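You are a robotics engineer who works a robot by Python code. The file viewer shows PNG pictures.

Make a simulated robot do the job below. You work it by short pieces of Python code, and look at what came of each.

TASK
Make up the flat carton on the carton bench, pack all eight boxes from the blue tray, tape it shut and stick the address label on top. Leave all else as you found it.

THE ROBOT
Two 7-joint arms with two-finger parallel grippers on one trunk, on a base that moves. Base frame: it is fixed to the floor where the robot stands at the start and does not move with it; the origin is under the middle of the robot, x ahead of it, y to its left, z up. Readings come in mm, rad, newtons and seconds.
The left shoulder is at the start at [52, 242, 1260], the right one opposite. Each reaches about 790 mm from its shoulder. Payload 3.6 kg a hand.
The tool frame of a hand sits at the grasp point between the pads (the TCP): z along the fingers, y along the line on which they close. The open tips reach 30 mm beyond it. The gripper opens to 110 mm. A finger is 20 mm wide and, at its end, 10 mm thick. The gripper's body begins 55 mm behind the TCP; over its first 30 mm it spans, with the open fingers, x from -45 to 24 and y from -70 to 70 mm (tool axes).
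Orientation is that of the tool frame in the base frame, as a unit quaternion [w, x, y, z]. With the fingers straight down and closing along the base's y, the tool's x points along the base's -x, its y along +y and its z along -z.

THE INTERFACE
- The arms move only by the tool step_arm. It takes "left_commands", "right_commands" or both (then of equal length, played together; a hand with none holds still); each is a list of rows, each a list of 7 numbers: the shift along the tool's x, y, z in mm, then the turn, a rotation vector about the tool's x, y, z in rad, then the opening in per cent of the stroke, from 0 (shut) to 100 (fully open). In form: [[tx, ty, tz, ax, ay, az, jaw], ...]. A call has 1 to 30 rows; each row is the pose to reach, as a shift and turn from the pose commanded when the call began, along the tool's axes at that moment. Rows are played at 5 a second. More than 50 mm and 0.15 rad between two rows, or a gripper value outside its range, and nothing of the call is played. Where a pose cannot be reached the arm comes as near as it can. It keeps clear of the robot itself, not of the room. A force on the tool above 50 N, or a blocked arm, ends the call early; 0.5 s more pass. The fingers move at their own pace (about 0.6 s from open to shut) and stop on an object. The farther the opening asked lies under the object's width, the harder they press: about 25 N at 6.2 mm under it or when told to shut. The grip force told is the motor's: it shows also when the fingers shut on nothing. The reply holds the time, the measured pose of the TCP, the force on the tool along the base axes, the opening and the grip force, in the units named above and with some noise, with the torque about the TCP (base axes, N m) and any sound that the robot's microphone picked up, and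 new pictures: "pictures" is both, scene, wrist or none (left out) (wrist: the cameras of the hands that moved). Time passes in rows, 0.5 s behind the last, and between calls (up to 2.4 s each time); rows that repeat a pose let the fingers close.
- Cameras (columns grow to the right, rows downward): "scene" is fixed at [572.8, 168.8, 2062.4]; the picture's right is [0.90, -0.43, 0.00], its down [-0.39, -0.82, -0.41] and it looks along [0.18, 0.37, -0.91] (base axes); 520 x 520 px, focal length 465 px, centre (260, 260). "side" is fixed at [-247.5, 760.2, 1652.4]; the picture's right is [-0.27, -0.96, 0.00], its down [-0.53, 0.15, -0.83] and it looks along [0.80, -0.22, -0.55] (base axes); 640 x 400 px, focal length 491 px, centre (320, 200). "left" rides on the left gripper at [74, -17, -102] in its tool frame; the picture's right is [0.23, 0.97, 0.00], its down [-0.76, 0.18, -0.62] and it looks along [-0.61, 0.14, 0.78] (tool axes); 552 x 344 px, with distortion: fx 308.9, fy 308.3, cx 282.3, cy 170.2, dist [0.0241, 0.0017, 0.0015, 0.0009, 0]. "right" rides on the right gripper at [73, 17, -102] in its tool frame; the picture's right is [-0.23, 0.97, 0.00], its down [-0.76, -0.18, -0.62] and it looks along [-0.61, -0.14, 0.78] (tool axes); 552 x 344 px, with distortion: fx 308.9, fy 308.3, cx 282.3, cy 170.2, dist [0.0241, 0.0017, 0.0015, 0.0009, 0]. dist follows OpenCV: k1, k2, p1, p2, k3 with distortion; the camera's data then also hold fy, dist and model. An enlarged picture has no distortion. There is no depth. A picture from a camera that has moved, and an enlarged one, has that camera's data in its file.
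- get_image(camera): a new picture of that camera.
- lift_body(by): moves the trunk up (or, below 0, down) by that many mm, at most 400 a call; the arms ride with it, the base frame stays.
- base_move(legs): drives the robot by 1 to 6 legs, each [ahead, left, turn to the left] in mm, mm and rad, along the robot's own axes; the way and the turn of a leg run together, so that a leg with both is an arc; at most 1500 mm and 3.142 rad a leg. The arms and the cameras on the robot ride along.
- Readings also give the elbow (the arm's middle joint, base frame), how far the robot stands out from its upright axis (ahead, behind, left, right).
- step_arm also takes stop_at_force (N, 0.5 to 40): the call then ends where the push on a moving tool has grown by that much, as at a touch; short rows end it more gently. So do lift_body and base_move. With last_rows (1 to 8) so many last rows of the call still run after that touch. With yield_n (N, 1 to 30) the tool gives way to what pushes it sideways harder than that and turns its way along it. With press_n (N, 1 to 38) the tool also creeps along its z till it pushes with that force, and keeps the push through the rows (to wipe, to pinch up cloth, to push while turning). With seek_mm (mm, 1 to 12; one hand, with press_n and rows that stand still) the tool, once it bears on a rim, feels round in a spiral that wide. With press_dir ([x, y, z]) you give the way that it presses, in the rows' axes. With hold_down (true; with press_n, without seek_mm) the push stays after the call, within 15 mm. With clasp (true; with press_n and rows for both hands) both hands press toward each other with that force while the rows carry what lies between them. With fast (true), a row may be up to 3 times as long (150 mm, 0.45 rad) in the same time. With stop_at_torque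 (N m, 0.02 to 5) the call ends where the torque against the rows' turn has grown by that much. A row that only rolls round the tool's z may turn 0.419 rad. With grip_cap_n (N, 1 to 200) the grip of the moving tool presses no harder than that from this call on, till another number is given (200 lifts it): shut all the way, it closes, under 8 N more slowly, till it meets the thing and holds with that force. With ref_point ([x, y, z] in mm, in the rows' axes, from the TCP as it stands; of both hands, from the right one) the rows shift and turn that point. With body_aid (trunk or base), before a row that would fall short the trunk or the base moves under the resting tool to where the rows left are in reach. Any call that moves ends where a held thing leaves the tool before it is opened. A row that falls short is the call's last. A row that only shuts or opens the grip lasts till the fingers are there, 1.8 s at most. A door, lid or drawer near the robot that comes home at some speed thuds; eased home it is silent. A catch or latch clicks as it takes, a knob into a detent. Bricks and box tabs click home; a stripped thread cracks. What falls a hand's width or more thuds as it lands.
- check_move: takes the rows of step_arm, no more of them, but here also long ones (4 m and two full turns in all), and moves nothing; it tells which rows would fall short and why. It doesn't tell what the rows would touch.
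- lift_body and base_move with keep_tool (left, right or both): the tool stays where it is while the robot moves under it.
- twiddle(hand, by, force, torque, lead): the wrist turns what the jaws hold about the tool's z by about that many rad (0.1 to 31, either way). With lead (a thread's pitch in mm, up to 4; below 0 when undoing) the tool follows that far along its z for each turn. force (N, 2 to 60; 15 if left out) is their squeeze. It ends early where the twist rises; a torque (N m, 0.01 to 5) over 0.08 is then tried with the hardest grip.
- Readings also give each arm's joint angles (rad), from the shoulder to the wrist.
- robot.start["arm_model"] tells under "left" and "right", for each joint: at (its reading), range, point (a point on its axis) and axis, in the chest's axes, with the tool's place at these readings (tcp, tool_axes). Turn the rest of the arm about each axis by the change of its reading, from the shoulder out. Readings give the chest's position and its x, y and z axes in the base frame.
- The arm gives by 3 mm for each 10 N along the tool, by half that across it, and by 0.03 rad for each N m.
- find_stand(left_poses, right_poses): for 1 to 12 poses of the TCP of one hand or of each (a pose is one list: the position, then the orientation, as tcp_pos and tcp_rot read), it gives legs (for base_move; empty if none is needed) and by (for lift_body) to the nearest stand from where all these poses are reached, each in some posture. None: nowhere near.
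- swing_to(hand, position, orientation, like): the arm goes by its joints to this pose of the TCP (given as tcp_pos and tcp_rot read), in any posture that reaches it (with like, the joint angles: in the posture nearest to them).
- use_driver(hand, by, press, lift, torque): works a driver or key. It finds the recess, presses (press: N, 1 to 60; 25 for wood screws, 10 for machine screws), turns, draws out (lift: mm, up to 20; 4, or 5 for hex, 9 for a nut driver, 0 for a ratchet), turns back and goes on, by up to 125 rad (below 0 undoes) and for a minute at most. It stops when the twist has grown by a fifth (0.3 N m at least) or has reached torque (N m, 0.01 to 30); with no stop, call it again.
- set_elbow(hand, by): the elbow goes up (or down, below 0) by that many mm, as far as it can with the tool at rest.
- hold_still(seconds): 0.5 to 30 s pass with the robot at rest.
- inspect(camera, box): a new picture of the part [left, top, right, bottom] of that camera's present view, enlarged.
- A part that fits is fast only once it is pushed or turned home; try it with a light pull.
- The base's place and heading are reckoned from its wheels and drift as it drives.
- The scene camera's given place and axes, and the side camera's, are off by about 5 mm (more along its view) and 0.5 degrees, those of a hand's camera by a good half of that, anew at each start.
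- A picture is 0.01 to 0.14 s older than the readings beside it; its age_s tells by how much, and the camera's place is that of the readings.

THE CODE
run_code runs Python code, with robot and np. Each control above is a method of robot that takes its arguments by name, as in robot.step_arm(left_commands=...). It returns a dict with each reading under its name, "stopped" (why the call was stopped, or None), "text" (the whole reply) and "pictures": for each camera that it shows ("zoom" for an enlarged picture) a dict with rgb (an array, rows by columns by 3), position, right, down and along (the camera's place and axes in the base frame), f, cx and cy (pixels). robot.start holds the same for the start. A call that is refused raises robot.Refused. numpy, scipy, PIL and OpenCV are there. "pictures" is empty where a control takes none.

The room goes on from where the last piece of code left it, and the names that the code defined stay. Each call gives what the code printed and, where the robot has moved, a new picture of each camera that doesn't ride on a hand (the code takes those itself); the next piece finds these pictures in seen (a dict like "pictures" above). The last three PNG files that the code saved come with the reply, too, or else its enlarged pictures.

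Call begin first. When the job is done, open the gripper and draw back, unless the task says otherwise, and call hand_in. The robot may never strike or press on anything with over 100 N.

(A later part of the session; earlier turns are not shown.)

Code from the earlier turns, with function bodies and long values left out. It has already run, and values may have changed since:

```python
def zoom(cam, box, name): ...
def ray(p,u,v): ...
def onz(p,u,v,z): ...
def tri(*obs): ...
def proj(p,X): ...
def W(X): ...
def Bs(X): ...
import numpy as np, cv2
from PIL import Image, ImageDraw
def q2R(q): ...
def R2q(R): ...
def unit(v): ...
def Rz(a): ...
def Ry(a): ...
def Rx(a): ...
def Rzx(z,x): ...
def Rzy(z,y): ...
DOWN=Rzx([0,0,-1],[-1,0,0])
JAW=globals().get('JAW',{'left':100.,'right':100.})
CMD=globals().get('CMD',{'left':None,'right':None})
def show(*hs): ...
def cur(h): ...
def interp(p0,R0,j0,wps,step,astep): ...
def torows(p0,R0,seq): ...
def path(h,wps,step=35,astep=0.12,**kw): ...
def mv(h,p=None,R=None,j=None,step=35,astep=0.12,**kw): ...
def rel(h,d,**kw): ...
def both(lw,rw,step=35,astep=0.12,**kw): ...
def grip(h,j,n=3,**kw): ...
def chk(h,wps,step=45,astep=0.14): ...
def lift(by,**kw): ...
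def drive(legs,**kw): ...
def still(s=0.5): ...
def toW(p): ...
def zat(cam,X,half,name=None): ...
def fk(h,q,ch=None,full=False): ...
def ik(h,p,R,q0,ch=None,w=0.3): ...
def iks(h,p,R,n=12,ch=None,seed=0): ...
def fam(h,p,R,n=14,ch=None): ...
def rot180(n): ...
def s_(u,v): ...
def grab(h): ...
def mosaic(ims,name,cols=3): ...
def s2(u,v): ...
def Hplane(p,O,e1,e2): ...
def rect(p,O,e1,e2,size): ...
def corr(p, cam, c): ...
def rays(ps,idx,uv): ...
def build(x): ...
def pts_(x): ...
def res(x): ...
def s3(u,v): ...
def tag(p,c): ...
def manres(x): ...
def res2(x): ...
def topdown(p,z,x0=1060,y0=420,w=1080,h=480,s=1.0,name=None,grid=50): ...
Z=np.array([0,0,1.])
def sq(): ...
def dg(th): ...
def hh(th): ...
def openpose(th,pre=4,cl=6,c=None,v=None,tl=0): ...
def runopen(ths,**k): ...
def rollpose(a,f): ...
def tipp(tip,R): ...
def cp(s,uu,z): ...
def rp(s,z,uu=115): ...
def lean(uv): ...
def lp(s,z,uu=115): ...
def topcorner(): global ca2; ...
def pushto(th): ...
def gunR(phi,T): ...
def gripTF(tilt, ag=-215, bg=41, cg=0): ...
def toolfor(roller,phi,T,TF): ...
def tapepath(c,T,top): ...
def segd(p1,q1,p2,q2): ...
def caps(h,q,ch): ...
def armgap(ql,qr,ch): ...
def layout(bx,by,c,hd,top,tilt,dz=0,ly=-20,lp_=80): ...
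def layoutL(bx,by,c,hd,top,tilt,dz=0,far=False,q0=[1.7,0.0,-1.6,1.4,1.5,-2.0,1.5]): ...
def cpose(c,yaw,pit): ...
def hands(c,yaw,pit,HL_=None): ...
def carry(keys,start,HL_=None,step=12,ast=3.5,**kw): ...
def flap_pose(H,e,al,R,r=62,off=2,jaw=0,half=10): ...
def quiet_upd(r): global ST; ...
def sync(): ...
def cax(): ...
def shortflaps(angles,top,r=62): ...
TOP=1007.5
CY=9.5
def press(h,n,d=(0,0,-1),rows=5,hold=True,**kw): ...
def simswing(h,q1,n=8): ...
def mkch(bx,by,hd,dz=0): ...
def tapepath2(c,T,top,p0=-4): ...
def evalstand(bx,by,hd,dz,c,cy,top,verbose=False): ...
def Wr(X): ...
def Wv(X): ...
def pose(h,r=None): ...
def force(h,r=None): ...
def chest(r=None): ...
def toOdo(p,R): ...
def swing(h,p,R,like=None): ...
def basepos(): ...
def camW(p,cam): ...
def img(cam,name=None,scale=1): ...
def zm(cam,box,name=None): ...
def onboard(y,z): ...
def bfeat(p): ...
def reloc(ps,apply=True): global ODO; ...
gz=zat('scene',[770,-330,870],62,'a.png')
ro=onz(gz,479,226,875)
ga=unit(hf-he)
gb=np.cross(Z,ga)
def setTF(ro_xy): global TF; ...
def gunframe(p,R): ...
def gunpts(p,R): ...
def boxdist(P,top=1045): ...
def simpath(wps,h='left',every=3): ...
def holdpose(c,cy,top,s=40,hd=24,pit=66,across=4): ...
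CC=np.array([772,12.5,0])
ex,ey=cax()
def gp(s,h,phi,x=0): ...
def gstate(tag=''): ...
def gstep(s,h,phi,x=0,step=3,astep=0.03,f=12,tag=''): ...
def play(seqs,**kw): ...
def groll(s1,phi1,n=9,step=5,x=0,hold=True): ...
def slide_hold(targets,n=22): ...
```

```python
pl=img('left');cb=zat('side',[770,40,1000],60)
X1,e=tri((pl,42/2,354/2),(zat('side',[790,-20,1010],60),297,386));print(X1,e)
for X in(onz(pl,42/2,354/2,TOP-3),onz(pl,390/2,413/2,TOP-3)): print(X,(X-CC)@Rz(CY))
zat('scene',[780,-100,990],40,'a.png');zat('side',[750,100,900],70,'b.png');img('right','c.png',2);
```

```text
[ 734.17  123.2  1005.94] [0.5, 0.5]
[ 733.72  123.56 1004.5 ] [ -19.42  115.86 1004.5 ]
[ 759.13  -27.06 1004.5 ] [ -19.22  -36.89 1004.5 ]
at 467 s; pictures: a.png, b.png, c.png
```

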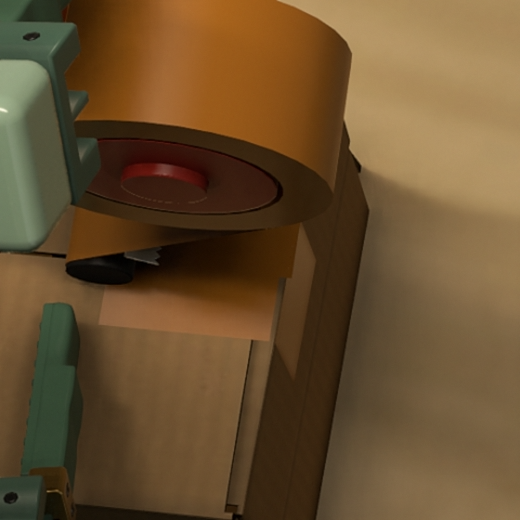

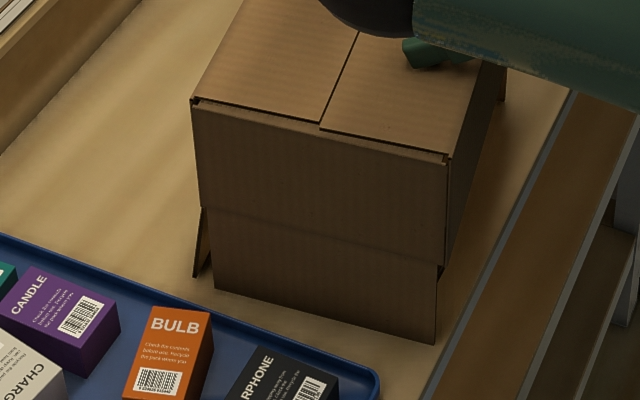

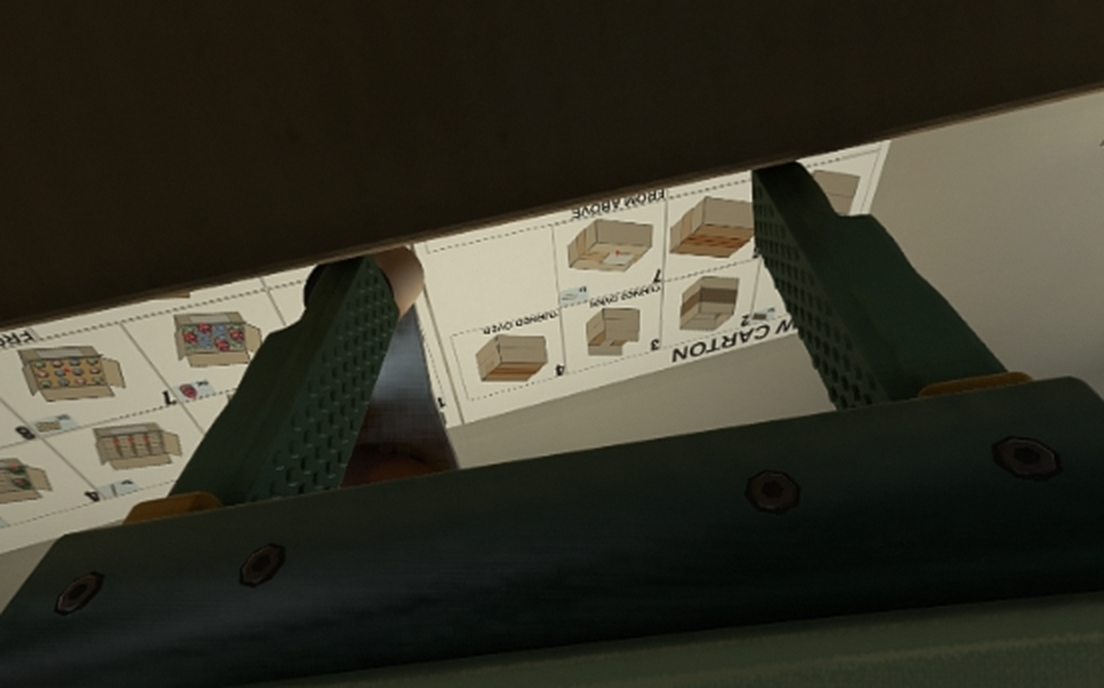

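```python
CC=CC-ex*19.3;TOP=1005.
slide_hold([holdpose(CC,CY,TOP,s=0,hd=5,across=-52)],n=18)
def seam():
    pl=img('left');cb=zat('side',[750,40,1000],60,'b.png')
    im=topdown(cb,TOP,x0=880,y0=170,w=320,h=260,s=0.5,grid=0);im2=topdown(pl,TOP,x0=880,y0=170,w=320,h=260,s=0.5,grid=0)
    for i in(im,im2):
        for x in(-88,-24,0,24,88):
            for s in(-123,-60,0,60,123):
                X=CC+ex*x+ey*s;cv2.drawMarker(i,(int((170-X[1])/0.5),int((880-X[0])/0.5)),(0,255,255),cv2.MARKER_CROSS,7,1)
    mosaic([im,im2],'c.png',2)
groll(-62,10,step=3)
seam();zat('scene',[780,-100,990],40,'a.png');
```

```text
R p [ 677.2   -7.3 1026.3] z [0.885, 0.225, -0.407] x [-0.394, -0.101, -0.914] F [ 0.2  0.1 16.8] T [ 0.08 -0.38  0.01] gap 88.0 g 0.0 elb [ 376. -279.  985.] q [ 0.69  0.02 -1.13  1.9   0.22 -1.47  1.21]
roll x 4.6 s -61.8 h 14.5 phi 10.0 tiltc -0.8| F x 0.6 s -0.8 z 9.9 | Tc -0.17 gap 22.0| RF [-0.4  0.2 19.5]
at 470 s; pictures: scene, side, b.png, c.png, a.png
```

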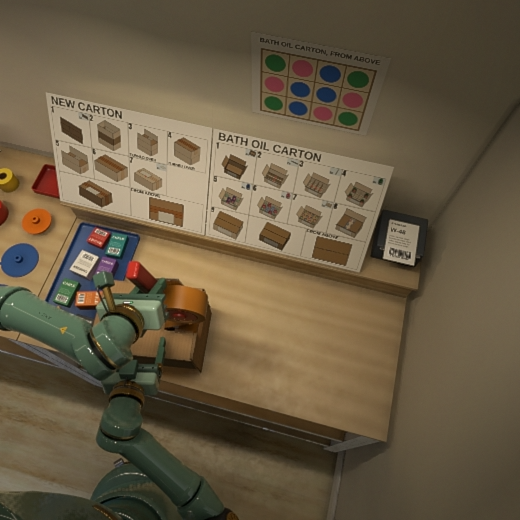

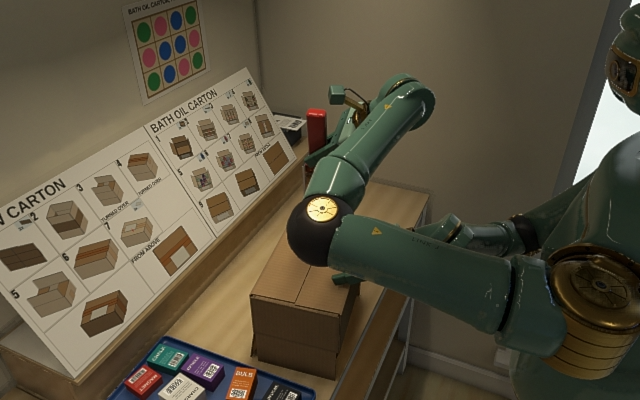

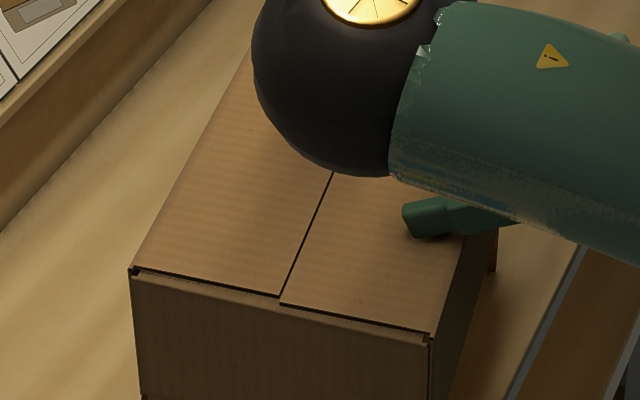

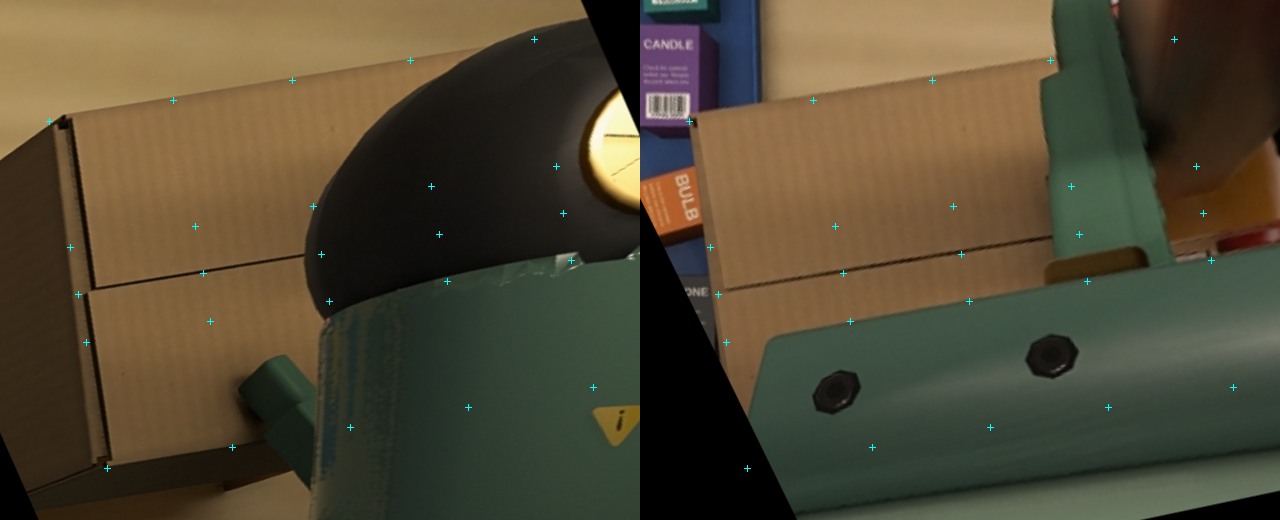

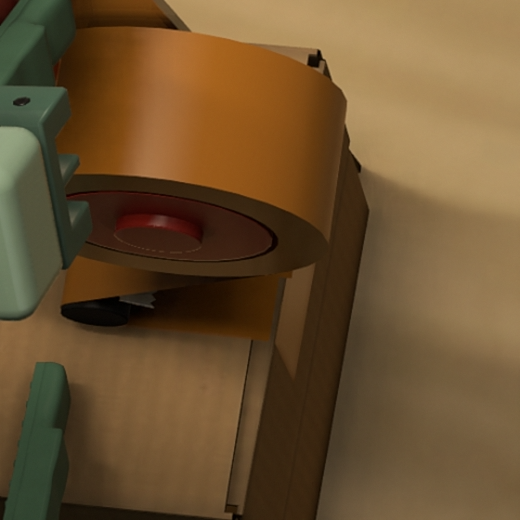

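```python
t=chk('left',[gp(20,13,15),gp(100,13,35),gp(123,12,48),gp(135,0,58),gp(135,-50,58),gp(135,-50,25)]);print(t)
still(0.5);gstate()
groll(20,15);still(0.5);gstate()
groll(100,35,n=7,step=4);still(0.5);gstate();show()
zat('scene',[770,0,990],60,'a.png');zat('side',[740,100,1020],60,'b.png');img('right','c.png',2);
```

```text
every row is in reach
 x 4.4 s -61.7 h 14.4 phi 9.9 tiltc -0.7| F x 1.1 s -0.6 z 9.9 | Tc -0.20 gap 22.0| RF [-0.8  0.3 19.1]
  >> heard: rip, rip, rip
roll x -2.2 s 16.1 h 13.1 phi 15.9 tiltc 0.1| F x -0.7 s -0.2 z 9.9 | Tc 0.15 gap 22.0| RF [ 0.7  0.2 18.4]
 x -2.3 s 15.9 h 13.1 phi 15.9 tiltc 0.2| F x -0.9 s -0.5 z 9.7 | Tc 0.16 gap 22.0| RF [-0.3 -0.3 19.1]
  >> heard: rip, rip, rip
  >> heard: rip
roll x -3.0 s 97.4 h 14.0 phi 35.5 tiltc 0.4| F x -0.7 s -1.2 z 6.5 | Tc 0.54 gap 22.0| RF [ 0.2 -0.4 18.8]
 x -3.1 s 97.5 h 14.0 phi 35.5 tiltc 0.4| F x -0.1 s -1.8 z 6.0 | Tc 0.59 gap 22.0| RF [-1.   0.2 18.3]
L p [ 712.9  198.1 1206.7] z [0.816, -0.24, -0.526] x [0.562, 0.547, 0.621] F [ 0.2 -1.8  2.1] T [-0.58 -0.12 -0.01] gap 22.0 g 25.3 elb [ 448.  502. 1241.] q [ 1.35  1.5  -0.94  2.48  1.36 -1.43 -0.93]
R p [ 675.9   -5.7 1025.5] z [0.885, 0.228, -0.406] x [-0.393, -0.102, -0.914] F [-1.   0.2 18.3] T [ 0.08 -0.45  0.02] gap 88.0 g 0.0 elb [ 377. -280.  983.] q [ 0.69  0.02 -1.13  1.9   0.22 -1.47  1.21]
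at 486 s; pictures: scene, side, a.png, b.png, c.png
```

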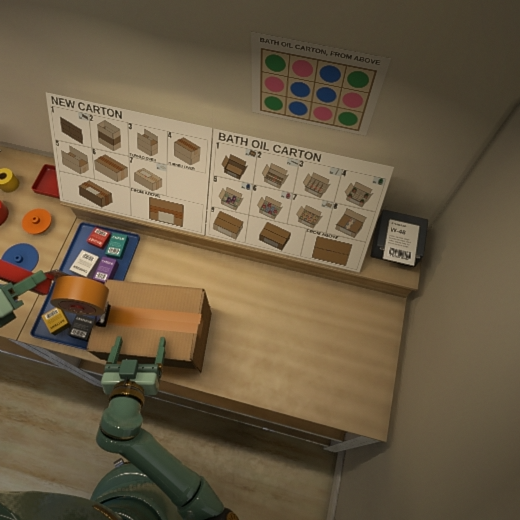

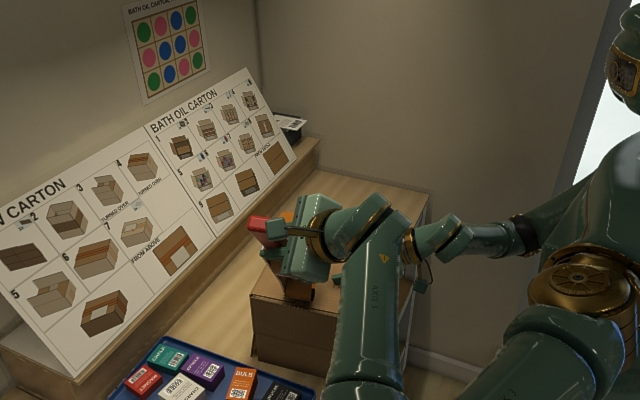

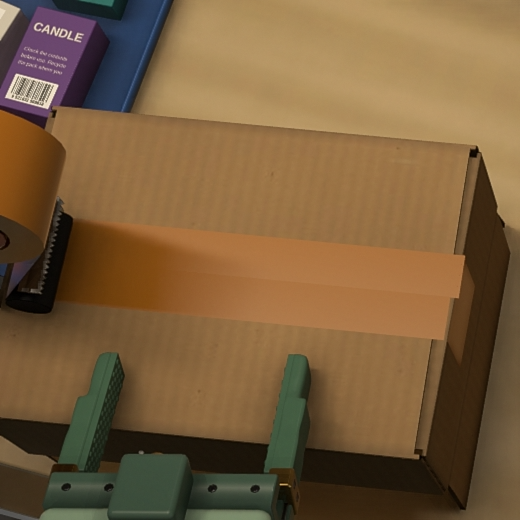

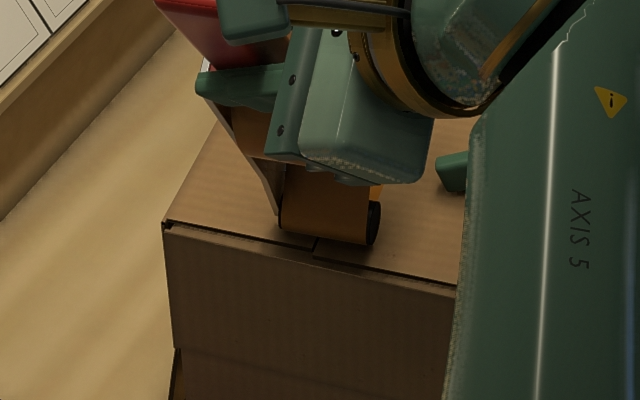

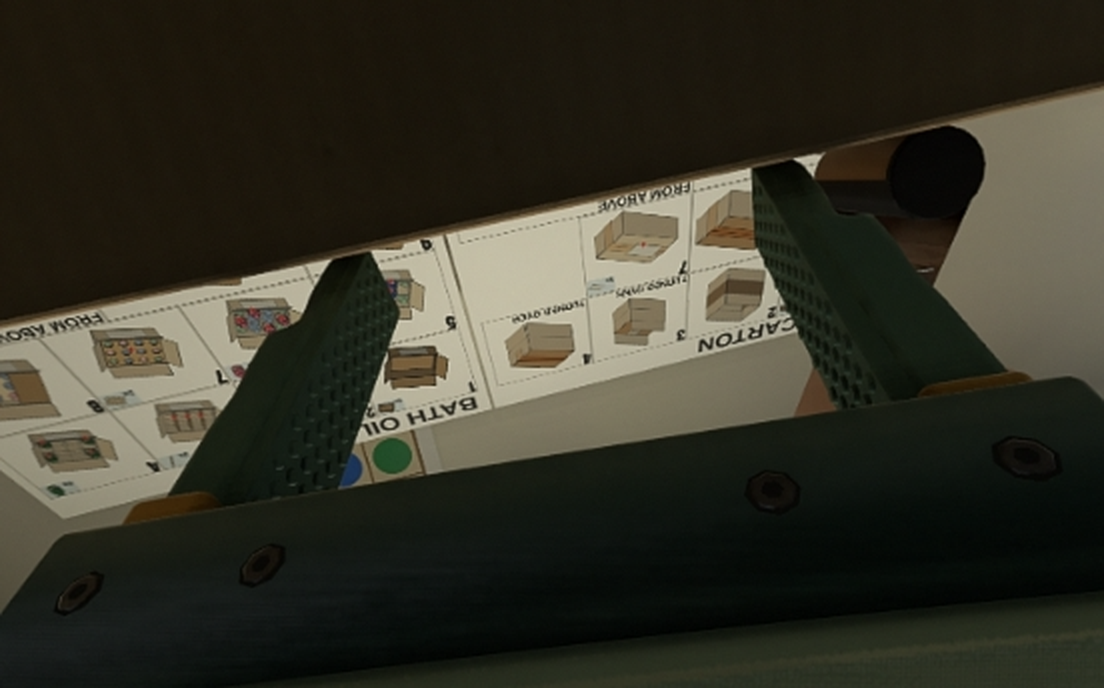

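```python
sync()
steps=[(108,14.5,41),(116,14,46),(122,12.5,50),(127,9,54),(129,4,57),(129,-3,60),(129,-10,60)]
print(chk('left',[gp(*s) for s in steps]+[gp(129,-50,60),gp(129,-50,25)]))
for s,h,phi in steps:
    r=gstep(s,h,phi,step=2.5,astep=0.02,f=9)
    if r['stopped'] or np.linalg.norm(force('left')+Z*3.9)>12: break
zat('scene',[750,90,990],45,'a.png');zat('side',[740,130,1000],50,'b.png');show('left')
```

```text
every row is in reach
  >> heard: rip
108,14.5,41 x 1.1 s 111.4 h 14.7 phi 40.4 tiltc -0.0| F x -0.5 s -1.0 z 3.7 | Tc 0.32 gap 22.0| RF [ 1.4 -0.3 18.9]
116,14,46 x 1.9 s 119.0 h 13.3 phi 45.5 tiltc 0.0| F x 0.4 s -0.3 z 5.7 | Tc 0.51 gap 22.0| RF [ 0.2 -1.4 18. ]
122,12.5,50 x 1.2 s 128.0 h 8.8 phi 48.6 tiltc 0.4| F x 0.4 s 0.9 z -0.2 | Tc -0.41 gap 22.0| RF [-0.2  0.2 18.8]
127,9,54 x 3.5 s 131.6 h 7.8 phi 52.5 tiltc -0.1| F x -0.1 s 0.6 z 0.4 | Tc -0.35 gap 22.0| RF [-0.4 -0.2 19.7]
129,4,57 x 3.0 s 134.4 h 2.1 phi 55.5 tiltc -0.2| F x 0.1 s -0.0 z -0.9 | Tc -0.35 gap 22.0| RF [ 0.2  0.3 18.6]
129,-3,60 x 1.5 s 134.9 h -7.3 phi 58.2 tiltc 0.2| F x 0.5 s 1.3 z 0.4 | Tc -0.55 gap 22.0| RF [-0.2  1.  20.1]
129,-10,60 x -0.0 s 135.4 h -12.7 phi 58.6 tiltc 0.1| F x 0.7 s 0.1 z -0.3 | Tc -0.43 gap 22.0| RF [ 0.   0.  18.8]
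L p [ 697.1  300.8 1127.6] z [0.849, -0.409, -0.335] x [0.521, 0.755, 0.399] F [ 0.7  0.2 -4.2] T [0.43 0.08 0.  ] gap 22.0 g 24.7 elb [ 299.  529. 1253.] q [ 1.52  2.   -1.66  2.39  0.56 -0.29 -0.92]
at 501 s; pictures: scene, side, a.png, b.png
```

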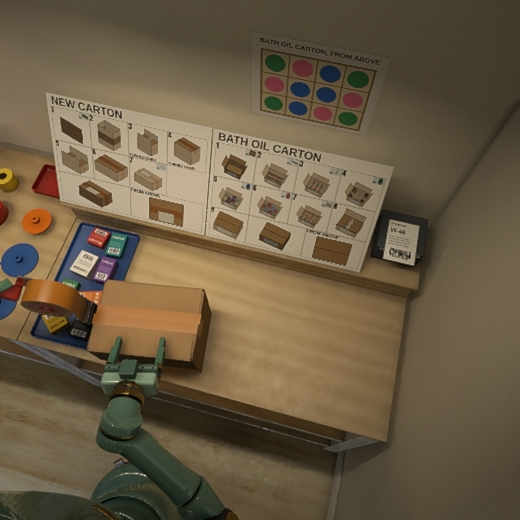

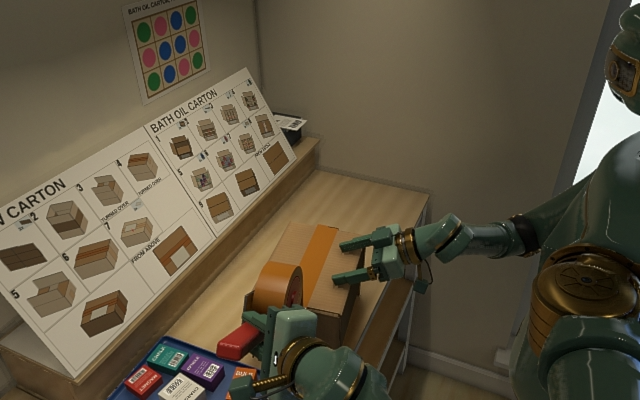

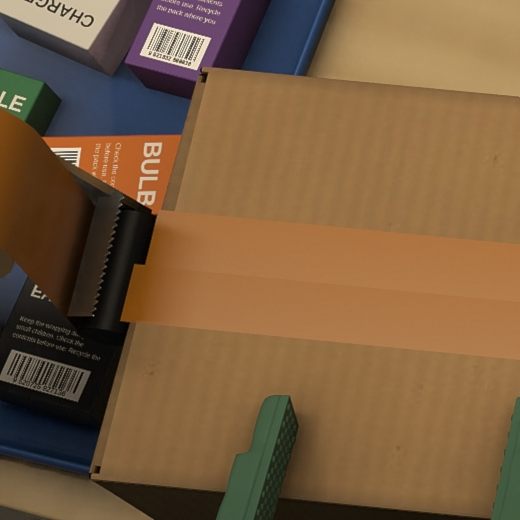

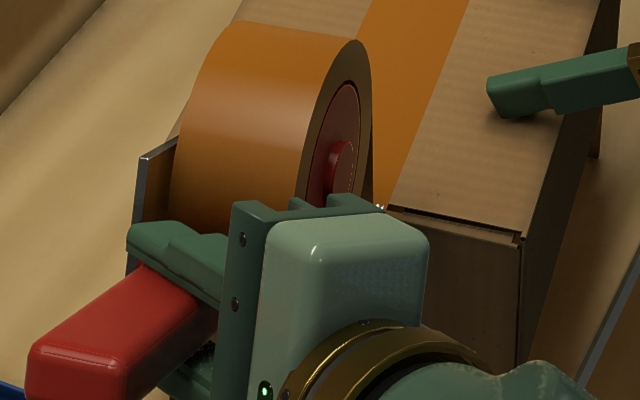

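```python
def gwall(h1,phi1,n=5,sgn=-1,step=3,x=0,hold=True):
    o,G=gunframe(*pose('left'));q=(o-CC)@Rz(CY)
    CMD['left']=None;p,R=cur('left')
    seq=[(p,R,0)]*4+interp(p,R,0,[gp(q[1],h1,phi1,x)],step,0.02)+[(*gp(q[1],h1,phi1,x),0)]*2
    r=play({'left':seq},press_n=n,press_dir=[float(v) for v in R.T@(ey*sgn)],**({'hold_down':True} if hold else {}));gstate('wall');return r
gwall(-5,60)
gwall(-48,60)
zat('scene',[750,110,980],45,'a.png');zat('side',[740,130,980],50,'b.png');show()
```

```text
>> heard: rip
wall x 0.6 s 133.8 h -10.2 phi 59.0 tiltc -0.1| F x 0.6 s 4.7 z -0.3 | Tc -0.94 gap 22.3| RF [-0.1  0.  19.2]
  >> heard: rip, rip
wall x 1.5 s 129.4 h -46.4 phi 60.0 tiltc -0.0| F x 0.6 s 4.9 z 0.7 | Tc -0.99 gap 22.4| RF [-1.  -0.7 20. ]
L p [ 698.8  298.2 1090. ] z [0.851, -0.416, -0.321] x [0.518, 0.764, 0.384] F [-0.2  4.9 -3.2] T [0.99 0.09 0.03] gap 22.4 g 24.8 elb [ 301.  530. 1222.] q [ 1.75  1.99 -1.98  2.35  0.34 -0.27 -0.83]
R p [ 675.6   -5.2 1025.6] z [0.885, 0.228, -0.406] x [-0.393, -0.102, -0.914] F [-1.  -0.7 20. ] T [ 0.07 -0.44  0.02] gap 88.0 g 0.1 elb [ 377. -280.  983.] q [ 0.69  0.02 -1.13  1.9   0.22 -1.47  1.21]
at 507 s; pictures: scene, side, a.png, b.png
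```

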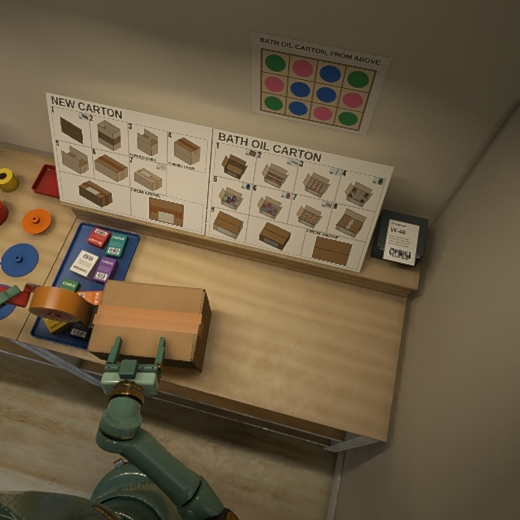

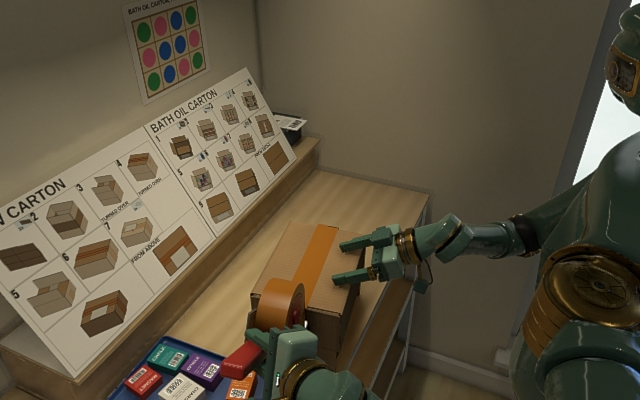

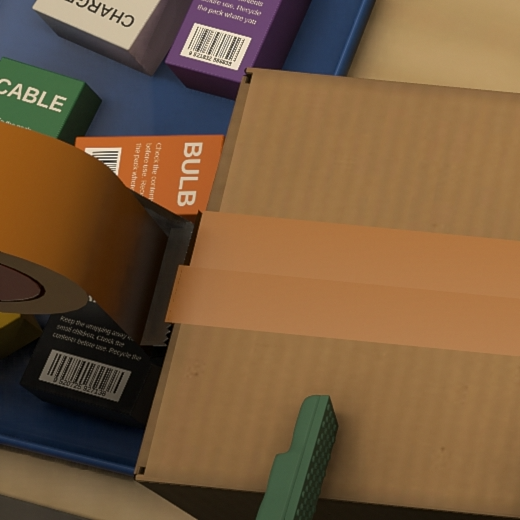

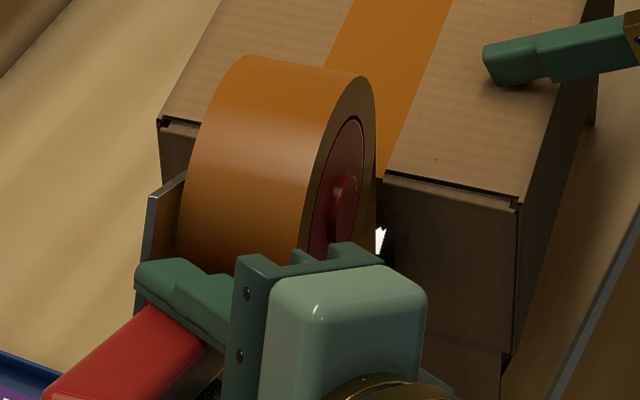

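```python
print(chk('left',[gp(130,-66,60),gp(130,-66,28)]))
gwall(-66,58,n=4)
for phi in(50,44,40,36,32):
    r=gwall(-66,phi,n=4,step=6)
    if 'heard' in r['text'] and 'rip' not in r['text'].split('heard')[1][:12]: break
zat('scene',[750,110,980],45,'a.png');zat('side',[740,130,980],50,'b.png');show()
```

```text
every row is in reach
wall x -2.0 s 131.3 h -63.6 phi 58.5 tiltc 0.3| F x 0.4 s 2.7 z 0.1 | Tc -0.67 gap 22.4| RF [-0.5 -0.3 19.2]
wall x 1.4 s 129.7 h -65.7 phi 50.4 tiltc -0.3| F x -0.5 s 0.8 z -0.6 | Tc -0.52 gap 22.4| RF [ 0.2  0.3 18.6]
wall x 0.8 s 129.5 h -65.7 phi 44.0 tiltc -0.0| F x 0.0 s 0.9 z -0.6 | Tc -0.48 gap 22.4| RF [-0.1  0.2 19.6]
wall x 0.8 s 133.9 h -66.0 phi 39.9 tiltc 0.0| F x 0.2 s 1.9 z 0.5 | Tc -0.50 gap 22.3| RF [-0.8  0.3 19.1]
wall x -0.3 s 137.8 h -65.3 phi 36.5 tiltc -0.2| F x -1.1 s 1.2 z 1.1 | Tc -0.45 gap 22.3| RF [-0.2  0.5 18.7]
wall x 0.2 s 142.6 h -64.5 phi 32.0 tiltc 0.3| F x 0.1 s 1.6 z 1.1 | Tc -0.38 gap 22.3| RF [ 0.7  1.3 19. ]
L p [ 710.3  231.6 1133.7] z [0.811, -0.209, -0.546] x [0.567, 0.508, 0.648] F [-0.2  1.6 -2.8] T [ 0.37  0.14 -0.05] gap 22.3 g 25.2 elb [ 406.  519. 1242.] q [ 1.6   1.65 -1.51  2.51  1.02 -1.17 -0.99]
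R p [ 675.6   -5.4 1025.6] z [0.885, 0.228, -0.406] x [-0.393, -0.102, -0.914] F [ 0.7  1.3 19. ] T [ 0.06 -0.42 -0.02] gap 88.0 g 0.1 elb [ 377. -280.  983.] q [ 0.69  0.02 -1.13  1.9   0.22 -1.47  1.21]
at 522 s; pictures: scene, side, a.png, b.png
```

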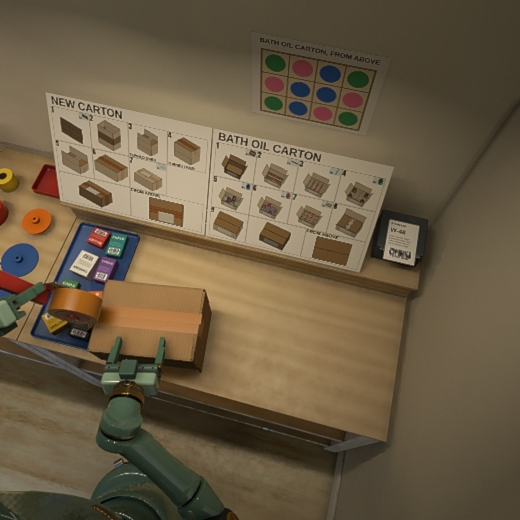

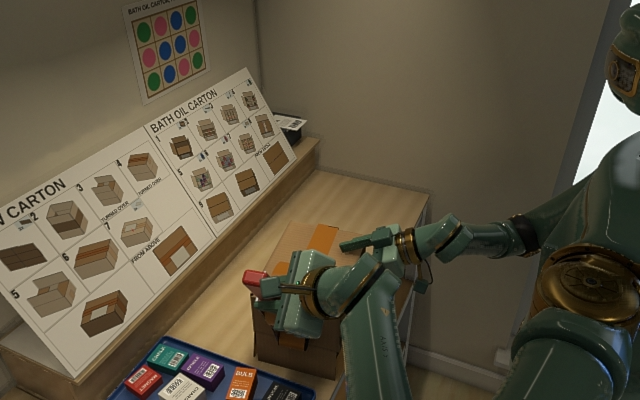

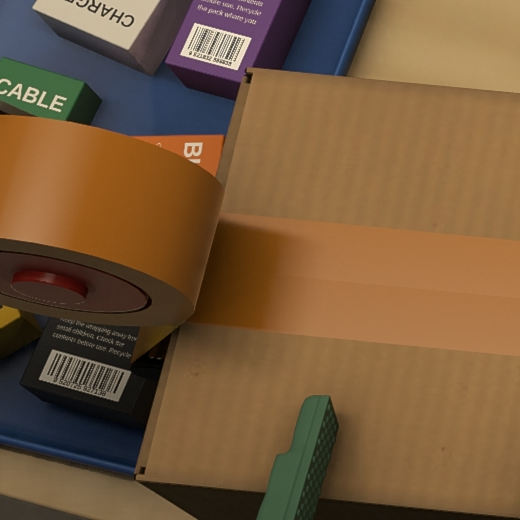

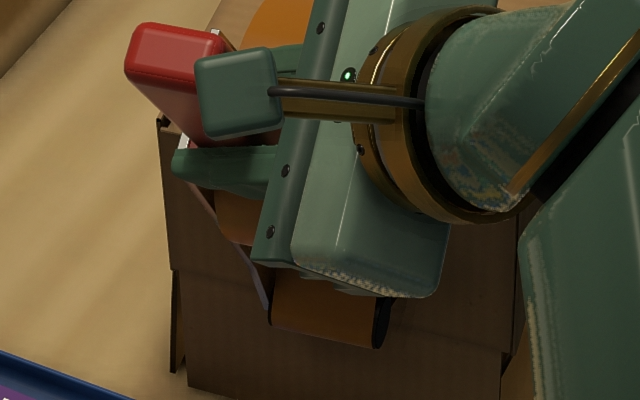

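```python
for uv in((398,213),(372,209),(453,259),(398,268),(342,290),(163,261),(200,341)): X=onz(gz,*uv,823)-ro;print(uv,round(X@ga,1),round(X@gb,1))
CMD['left']=None;rel('left',ey*3);gstate()
CMD['right']=None
Rv=Rz(CY)@Ry(-42)@DOWN
wps=[(cur('right')[0]+Z*25,None),(cur('right')[0]+Z*25-ex*70,None,100),(np.array([600,60,1000.]),Rz(CY)@Ry(-50)@DOWN,100),(np.array([612,110,955.]),Rv,100)]
t=chk('right',wps);print(t)
if 'short' not in t:
    path('right',wps,step=20);show('right');pr=img('right','a.png',2);rot180('a.png')
    pz=zat('right',CC+ey*135+Z*965,50,'b.png');rot180('b.png')
```

```text
(398, 213) -30.3 36.1
(372, 209) -44.3 45.3
(453, 259) -11.9 -4.4
(398, 268) -46.4 4.8
(342, 290) -85.0 6.9
(163, 261) -180.5 69.8
(200, 341) -180.0 14.9
 x 0.5 s 144.0 h -65.5 phi 32.2 tiltc 0.2| F x 0.3 s -0.3 z -0.7 | Tc -0.28 gap 22.3| RF [ 0.2 -0.5 18.9]
every row is in reach
  !! right off by 8.0 mm 0.028 rad
R p [613.7 109.8 947.2] z [0.641, 0.1, -0.761] x [-0.751, -0.123, -0.649] F [ 0.   0.  -0.4] T [-0.01  0.02 -0.03] gap 109.9 g 0.1 elb [ 413. -182. 1029.] q [ 0.83 -0.31 -1.41  1.53  0.68 -1.93  1.72]
at 527 s; pictures: scene, side, a.png, b.png
```

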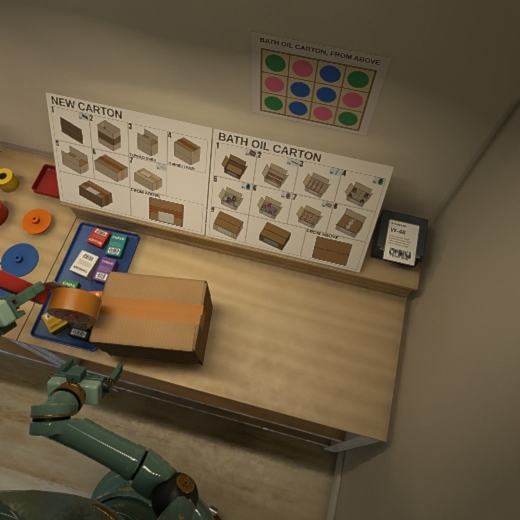

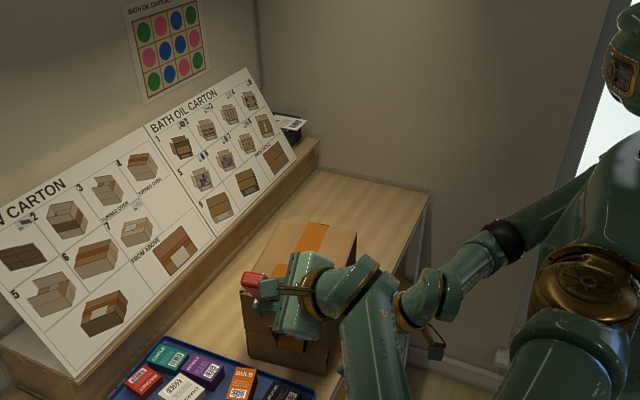

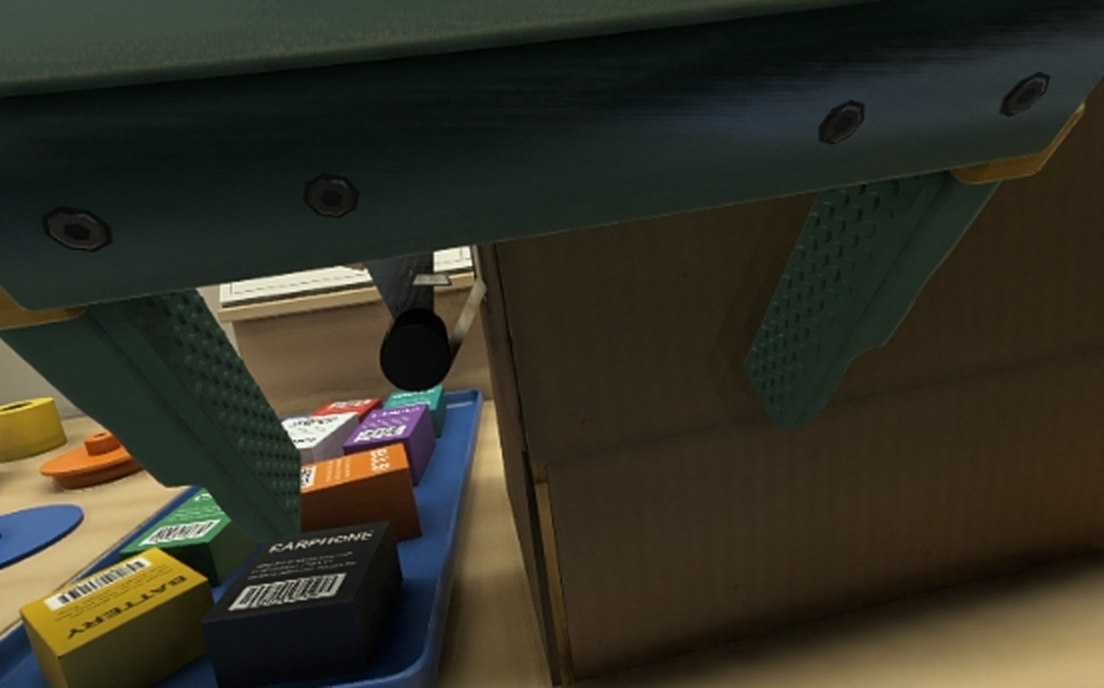

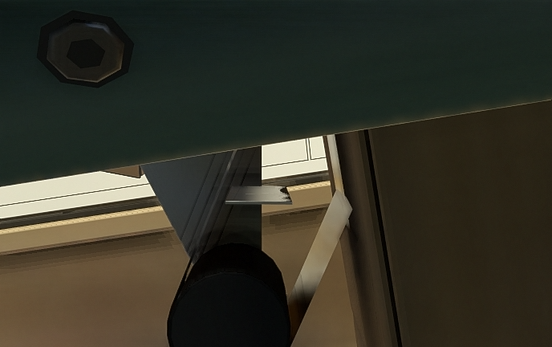

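```python
sync()
wps=[(np.array([600,112,985.]),Rz(CY)@Ry(-62)@DOWN,100)]
t=chk('right',wps);print(t)
if 'short' not in t:
    path('right',wps,step=20);show('right');pr=img('right');
    pz=zm('right',[150,20,420,188],'b.png')
    o,G=gunframe(*pose('left'))
    im=pz['rgb'].copy()
    def circ(im,p,c,r,cc,col):
        pts=np.array([proj(p,o+G@[c[0]+r*np.cos(t),c[1]+r*np.sin(t),cc]) for t in np.linspace(0,6.283,40)]);cv2.polylines(im,[pts.astype(np.int32)],True,col,1)
    circ(im,pz,(0,0),12,26.5,(0,255,0));circ(im,pz,(-105,60),54,24,(0,255,0));circ(im,pz,(-11.5,25),0.7,25,(255,0,0))
    Image.fromarray(im).resize((1104,694)).rotate(180).save('b.png')
ca=zat('scene',[770,10,990],60,'a.png')
```

```text
every row is in reach
R p [600.1 110.4 985.5] z [0.869, 0.151, -0.47] x [-0.463, -0.082, -0.883] F [-0.6 -0.5  0. ] T [-0.04  0.02  0.02] gap 109.9 g 0.0 elb [ 416. -201. 1023.] q [ 0.86 -0.25 -1.6   1.69  0.34 -1.88  1.88]
at 528 s; pictures: scene, side, b.png, a.png
```

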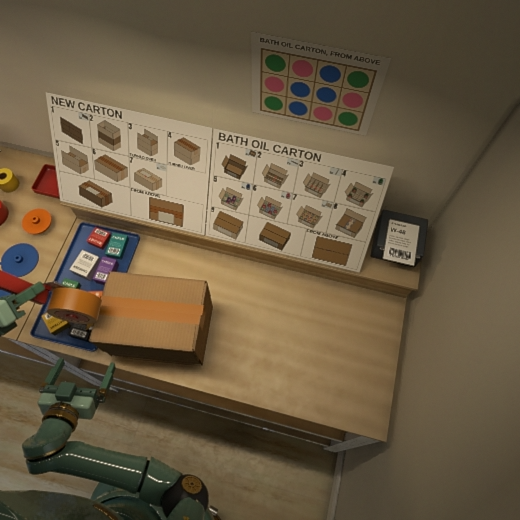

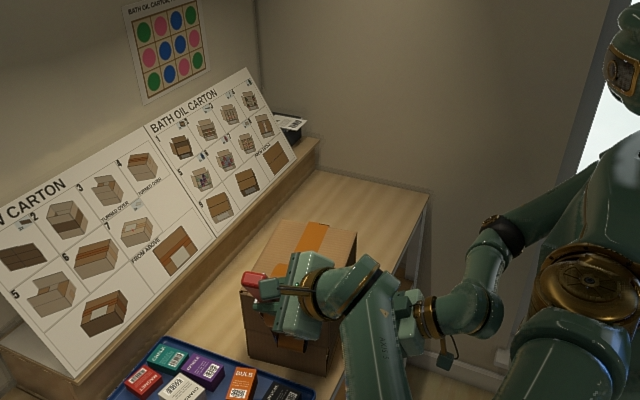

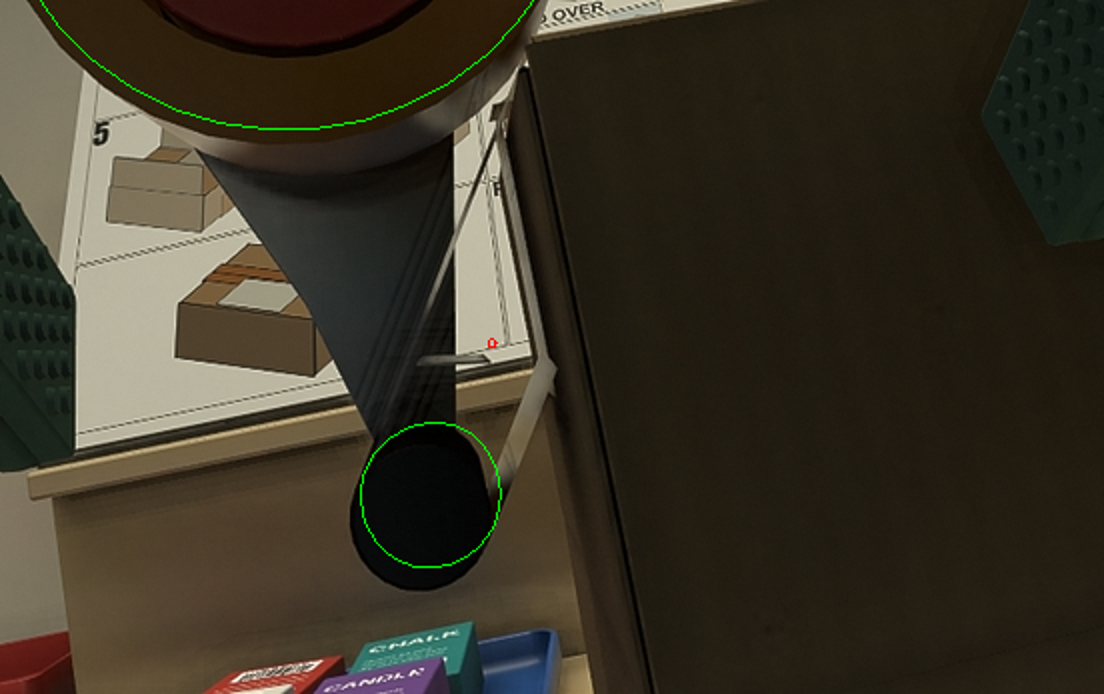

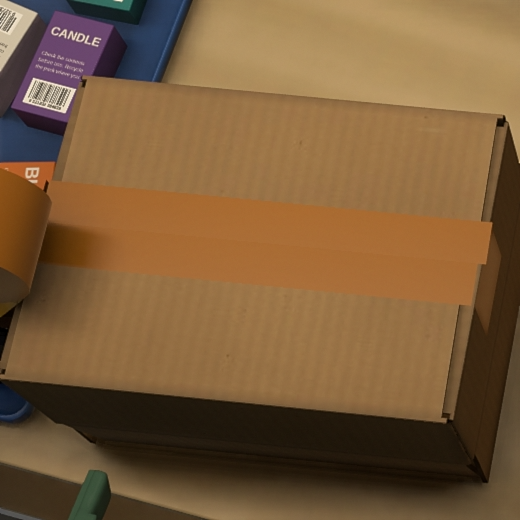

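```python
for uv in((84,76),(503,116),(450,420),(2,378)): X=onz(ca,*uv,1005);print((X-CC)@Rz(CY))
CC=CC+ex*19.3;TOP=1007.5
ph,Rh=holdpose(CC,CY,TOP,s=-15,hd=12,across=2)
wps=[(np.array([600,50,1050.]),Rz(CY)@Ry(-62)@DOWN,70),(ph+Z*25-ex*70,Rh,70),(ph+Z*20,Rh,70)]
t=chk('right',wps);print(t)
if 'short' not in t:
    path('right',wps,step=20);path('right',[(ph,Rh)],step=3,stop_at_force=5);press('right',16);show('right')
    CMD['left']=None;gstep(144,-54,33,step=4)
ca=zat('scene',[770,10,990],60,'a.png')
for uv in((84,76),(503,116)): X=onz(ca,*uv,1005);print((X-CC)@Rz(CY))
```

```text
[ 111.2   115.45 1005.  ]
[ 109.32 -124.85 1005.  ]
[ -64.7  -121.19 1005.  ]
[ -64.58  119.45 1005.  ]
right hand would fall short: row 1, 2 (row 1: the arm would meet the robot's body; short by 20.0 mm and 0.0 rad; another posture of the arm reaches the last pose; with body_aid the robot looks for a place from which the rows are in reach)
[  91.9   115.45 1005.  ]
[  90.02 -124.85 1005.  ]
at 528 s; pictures: scene, side, a.png
```

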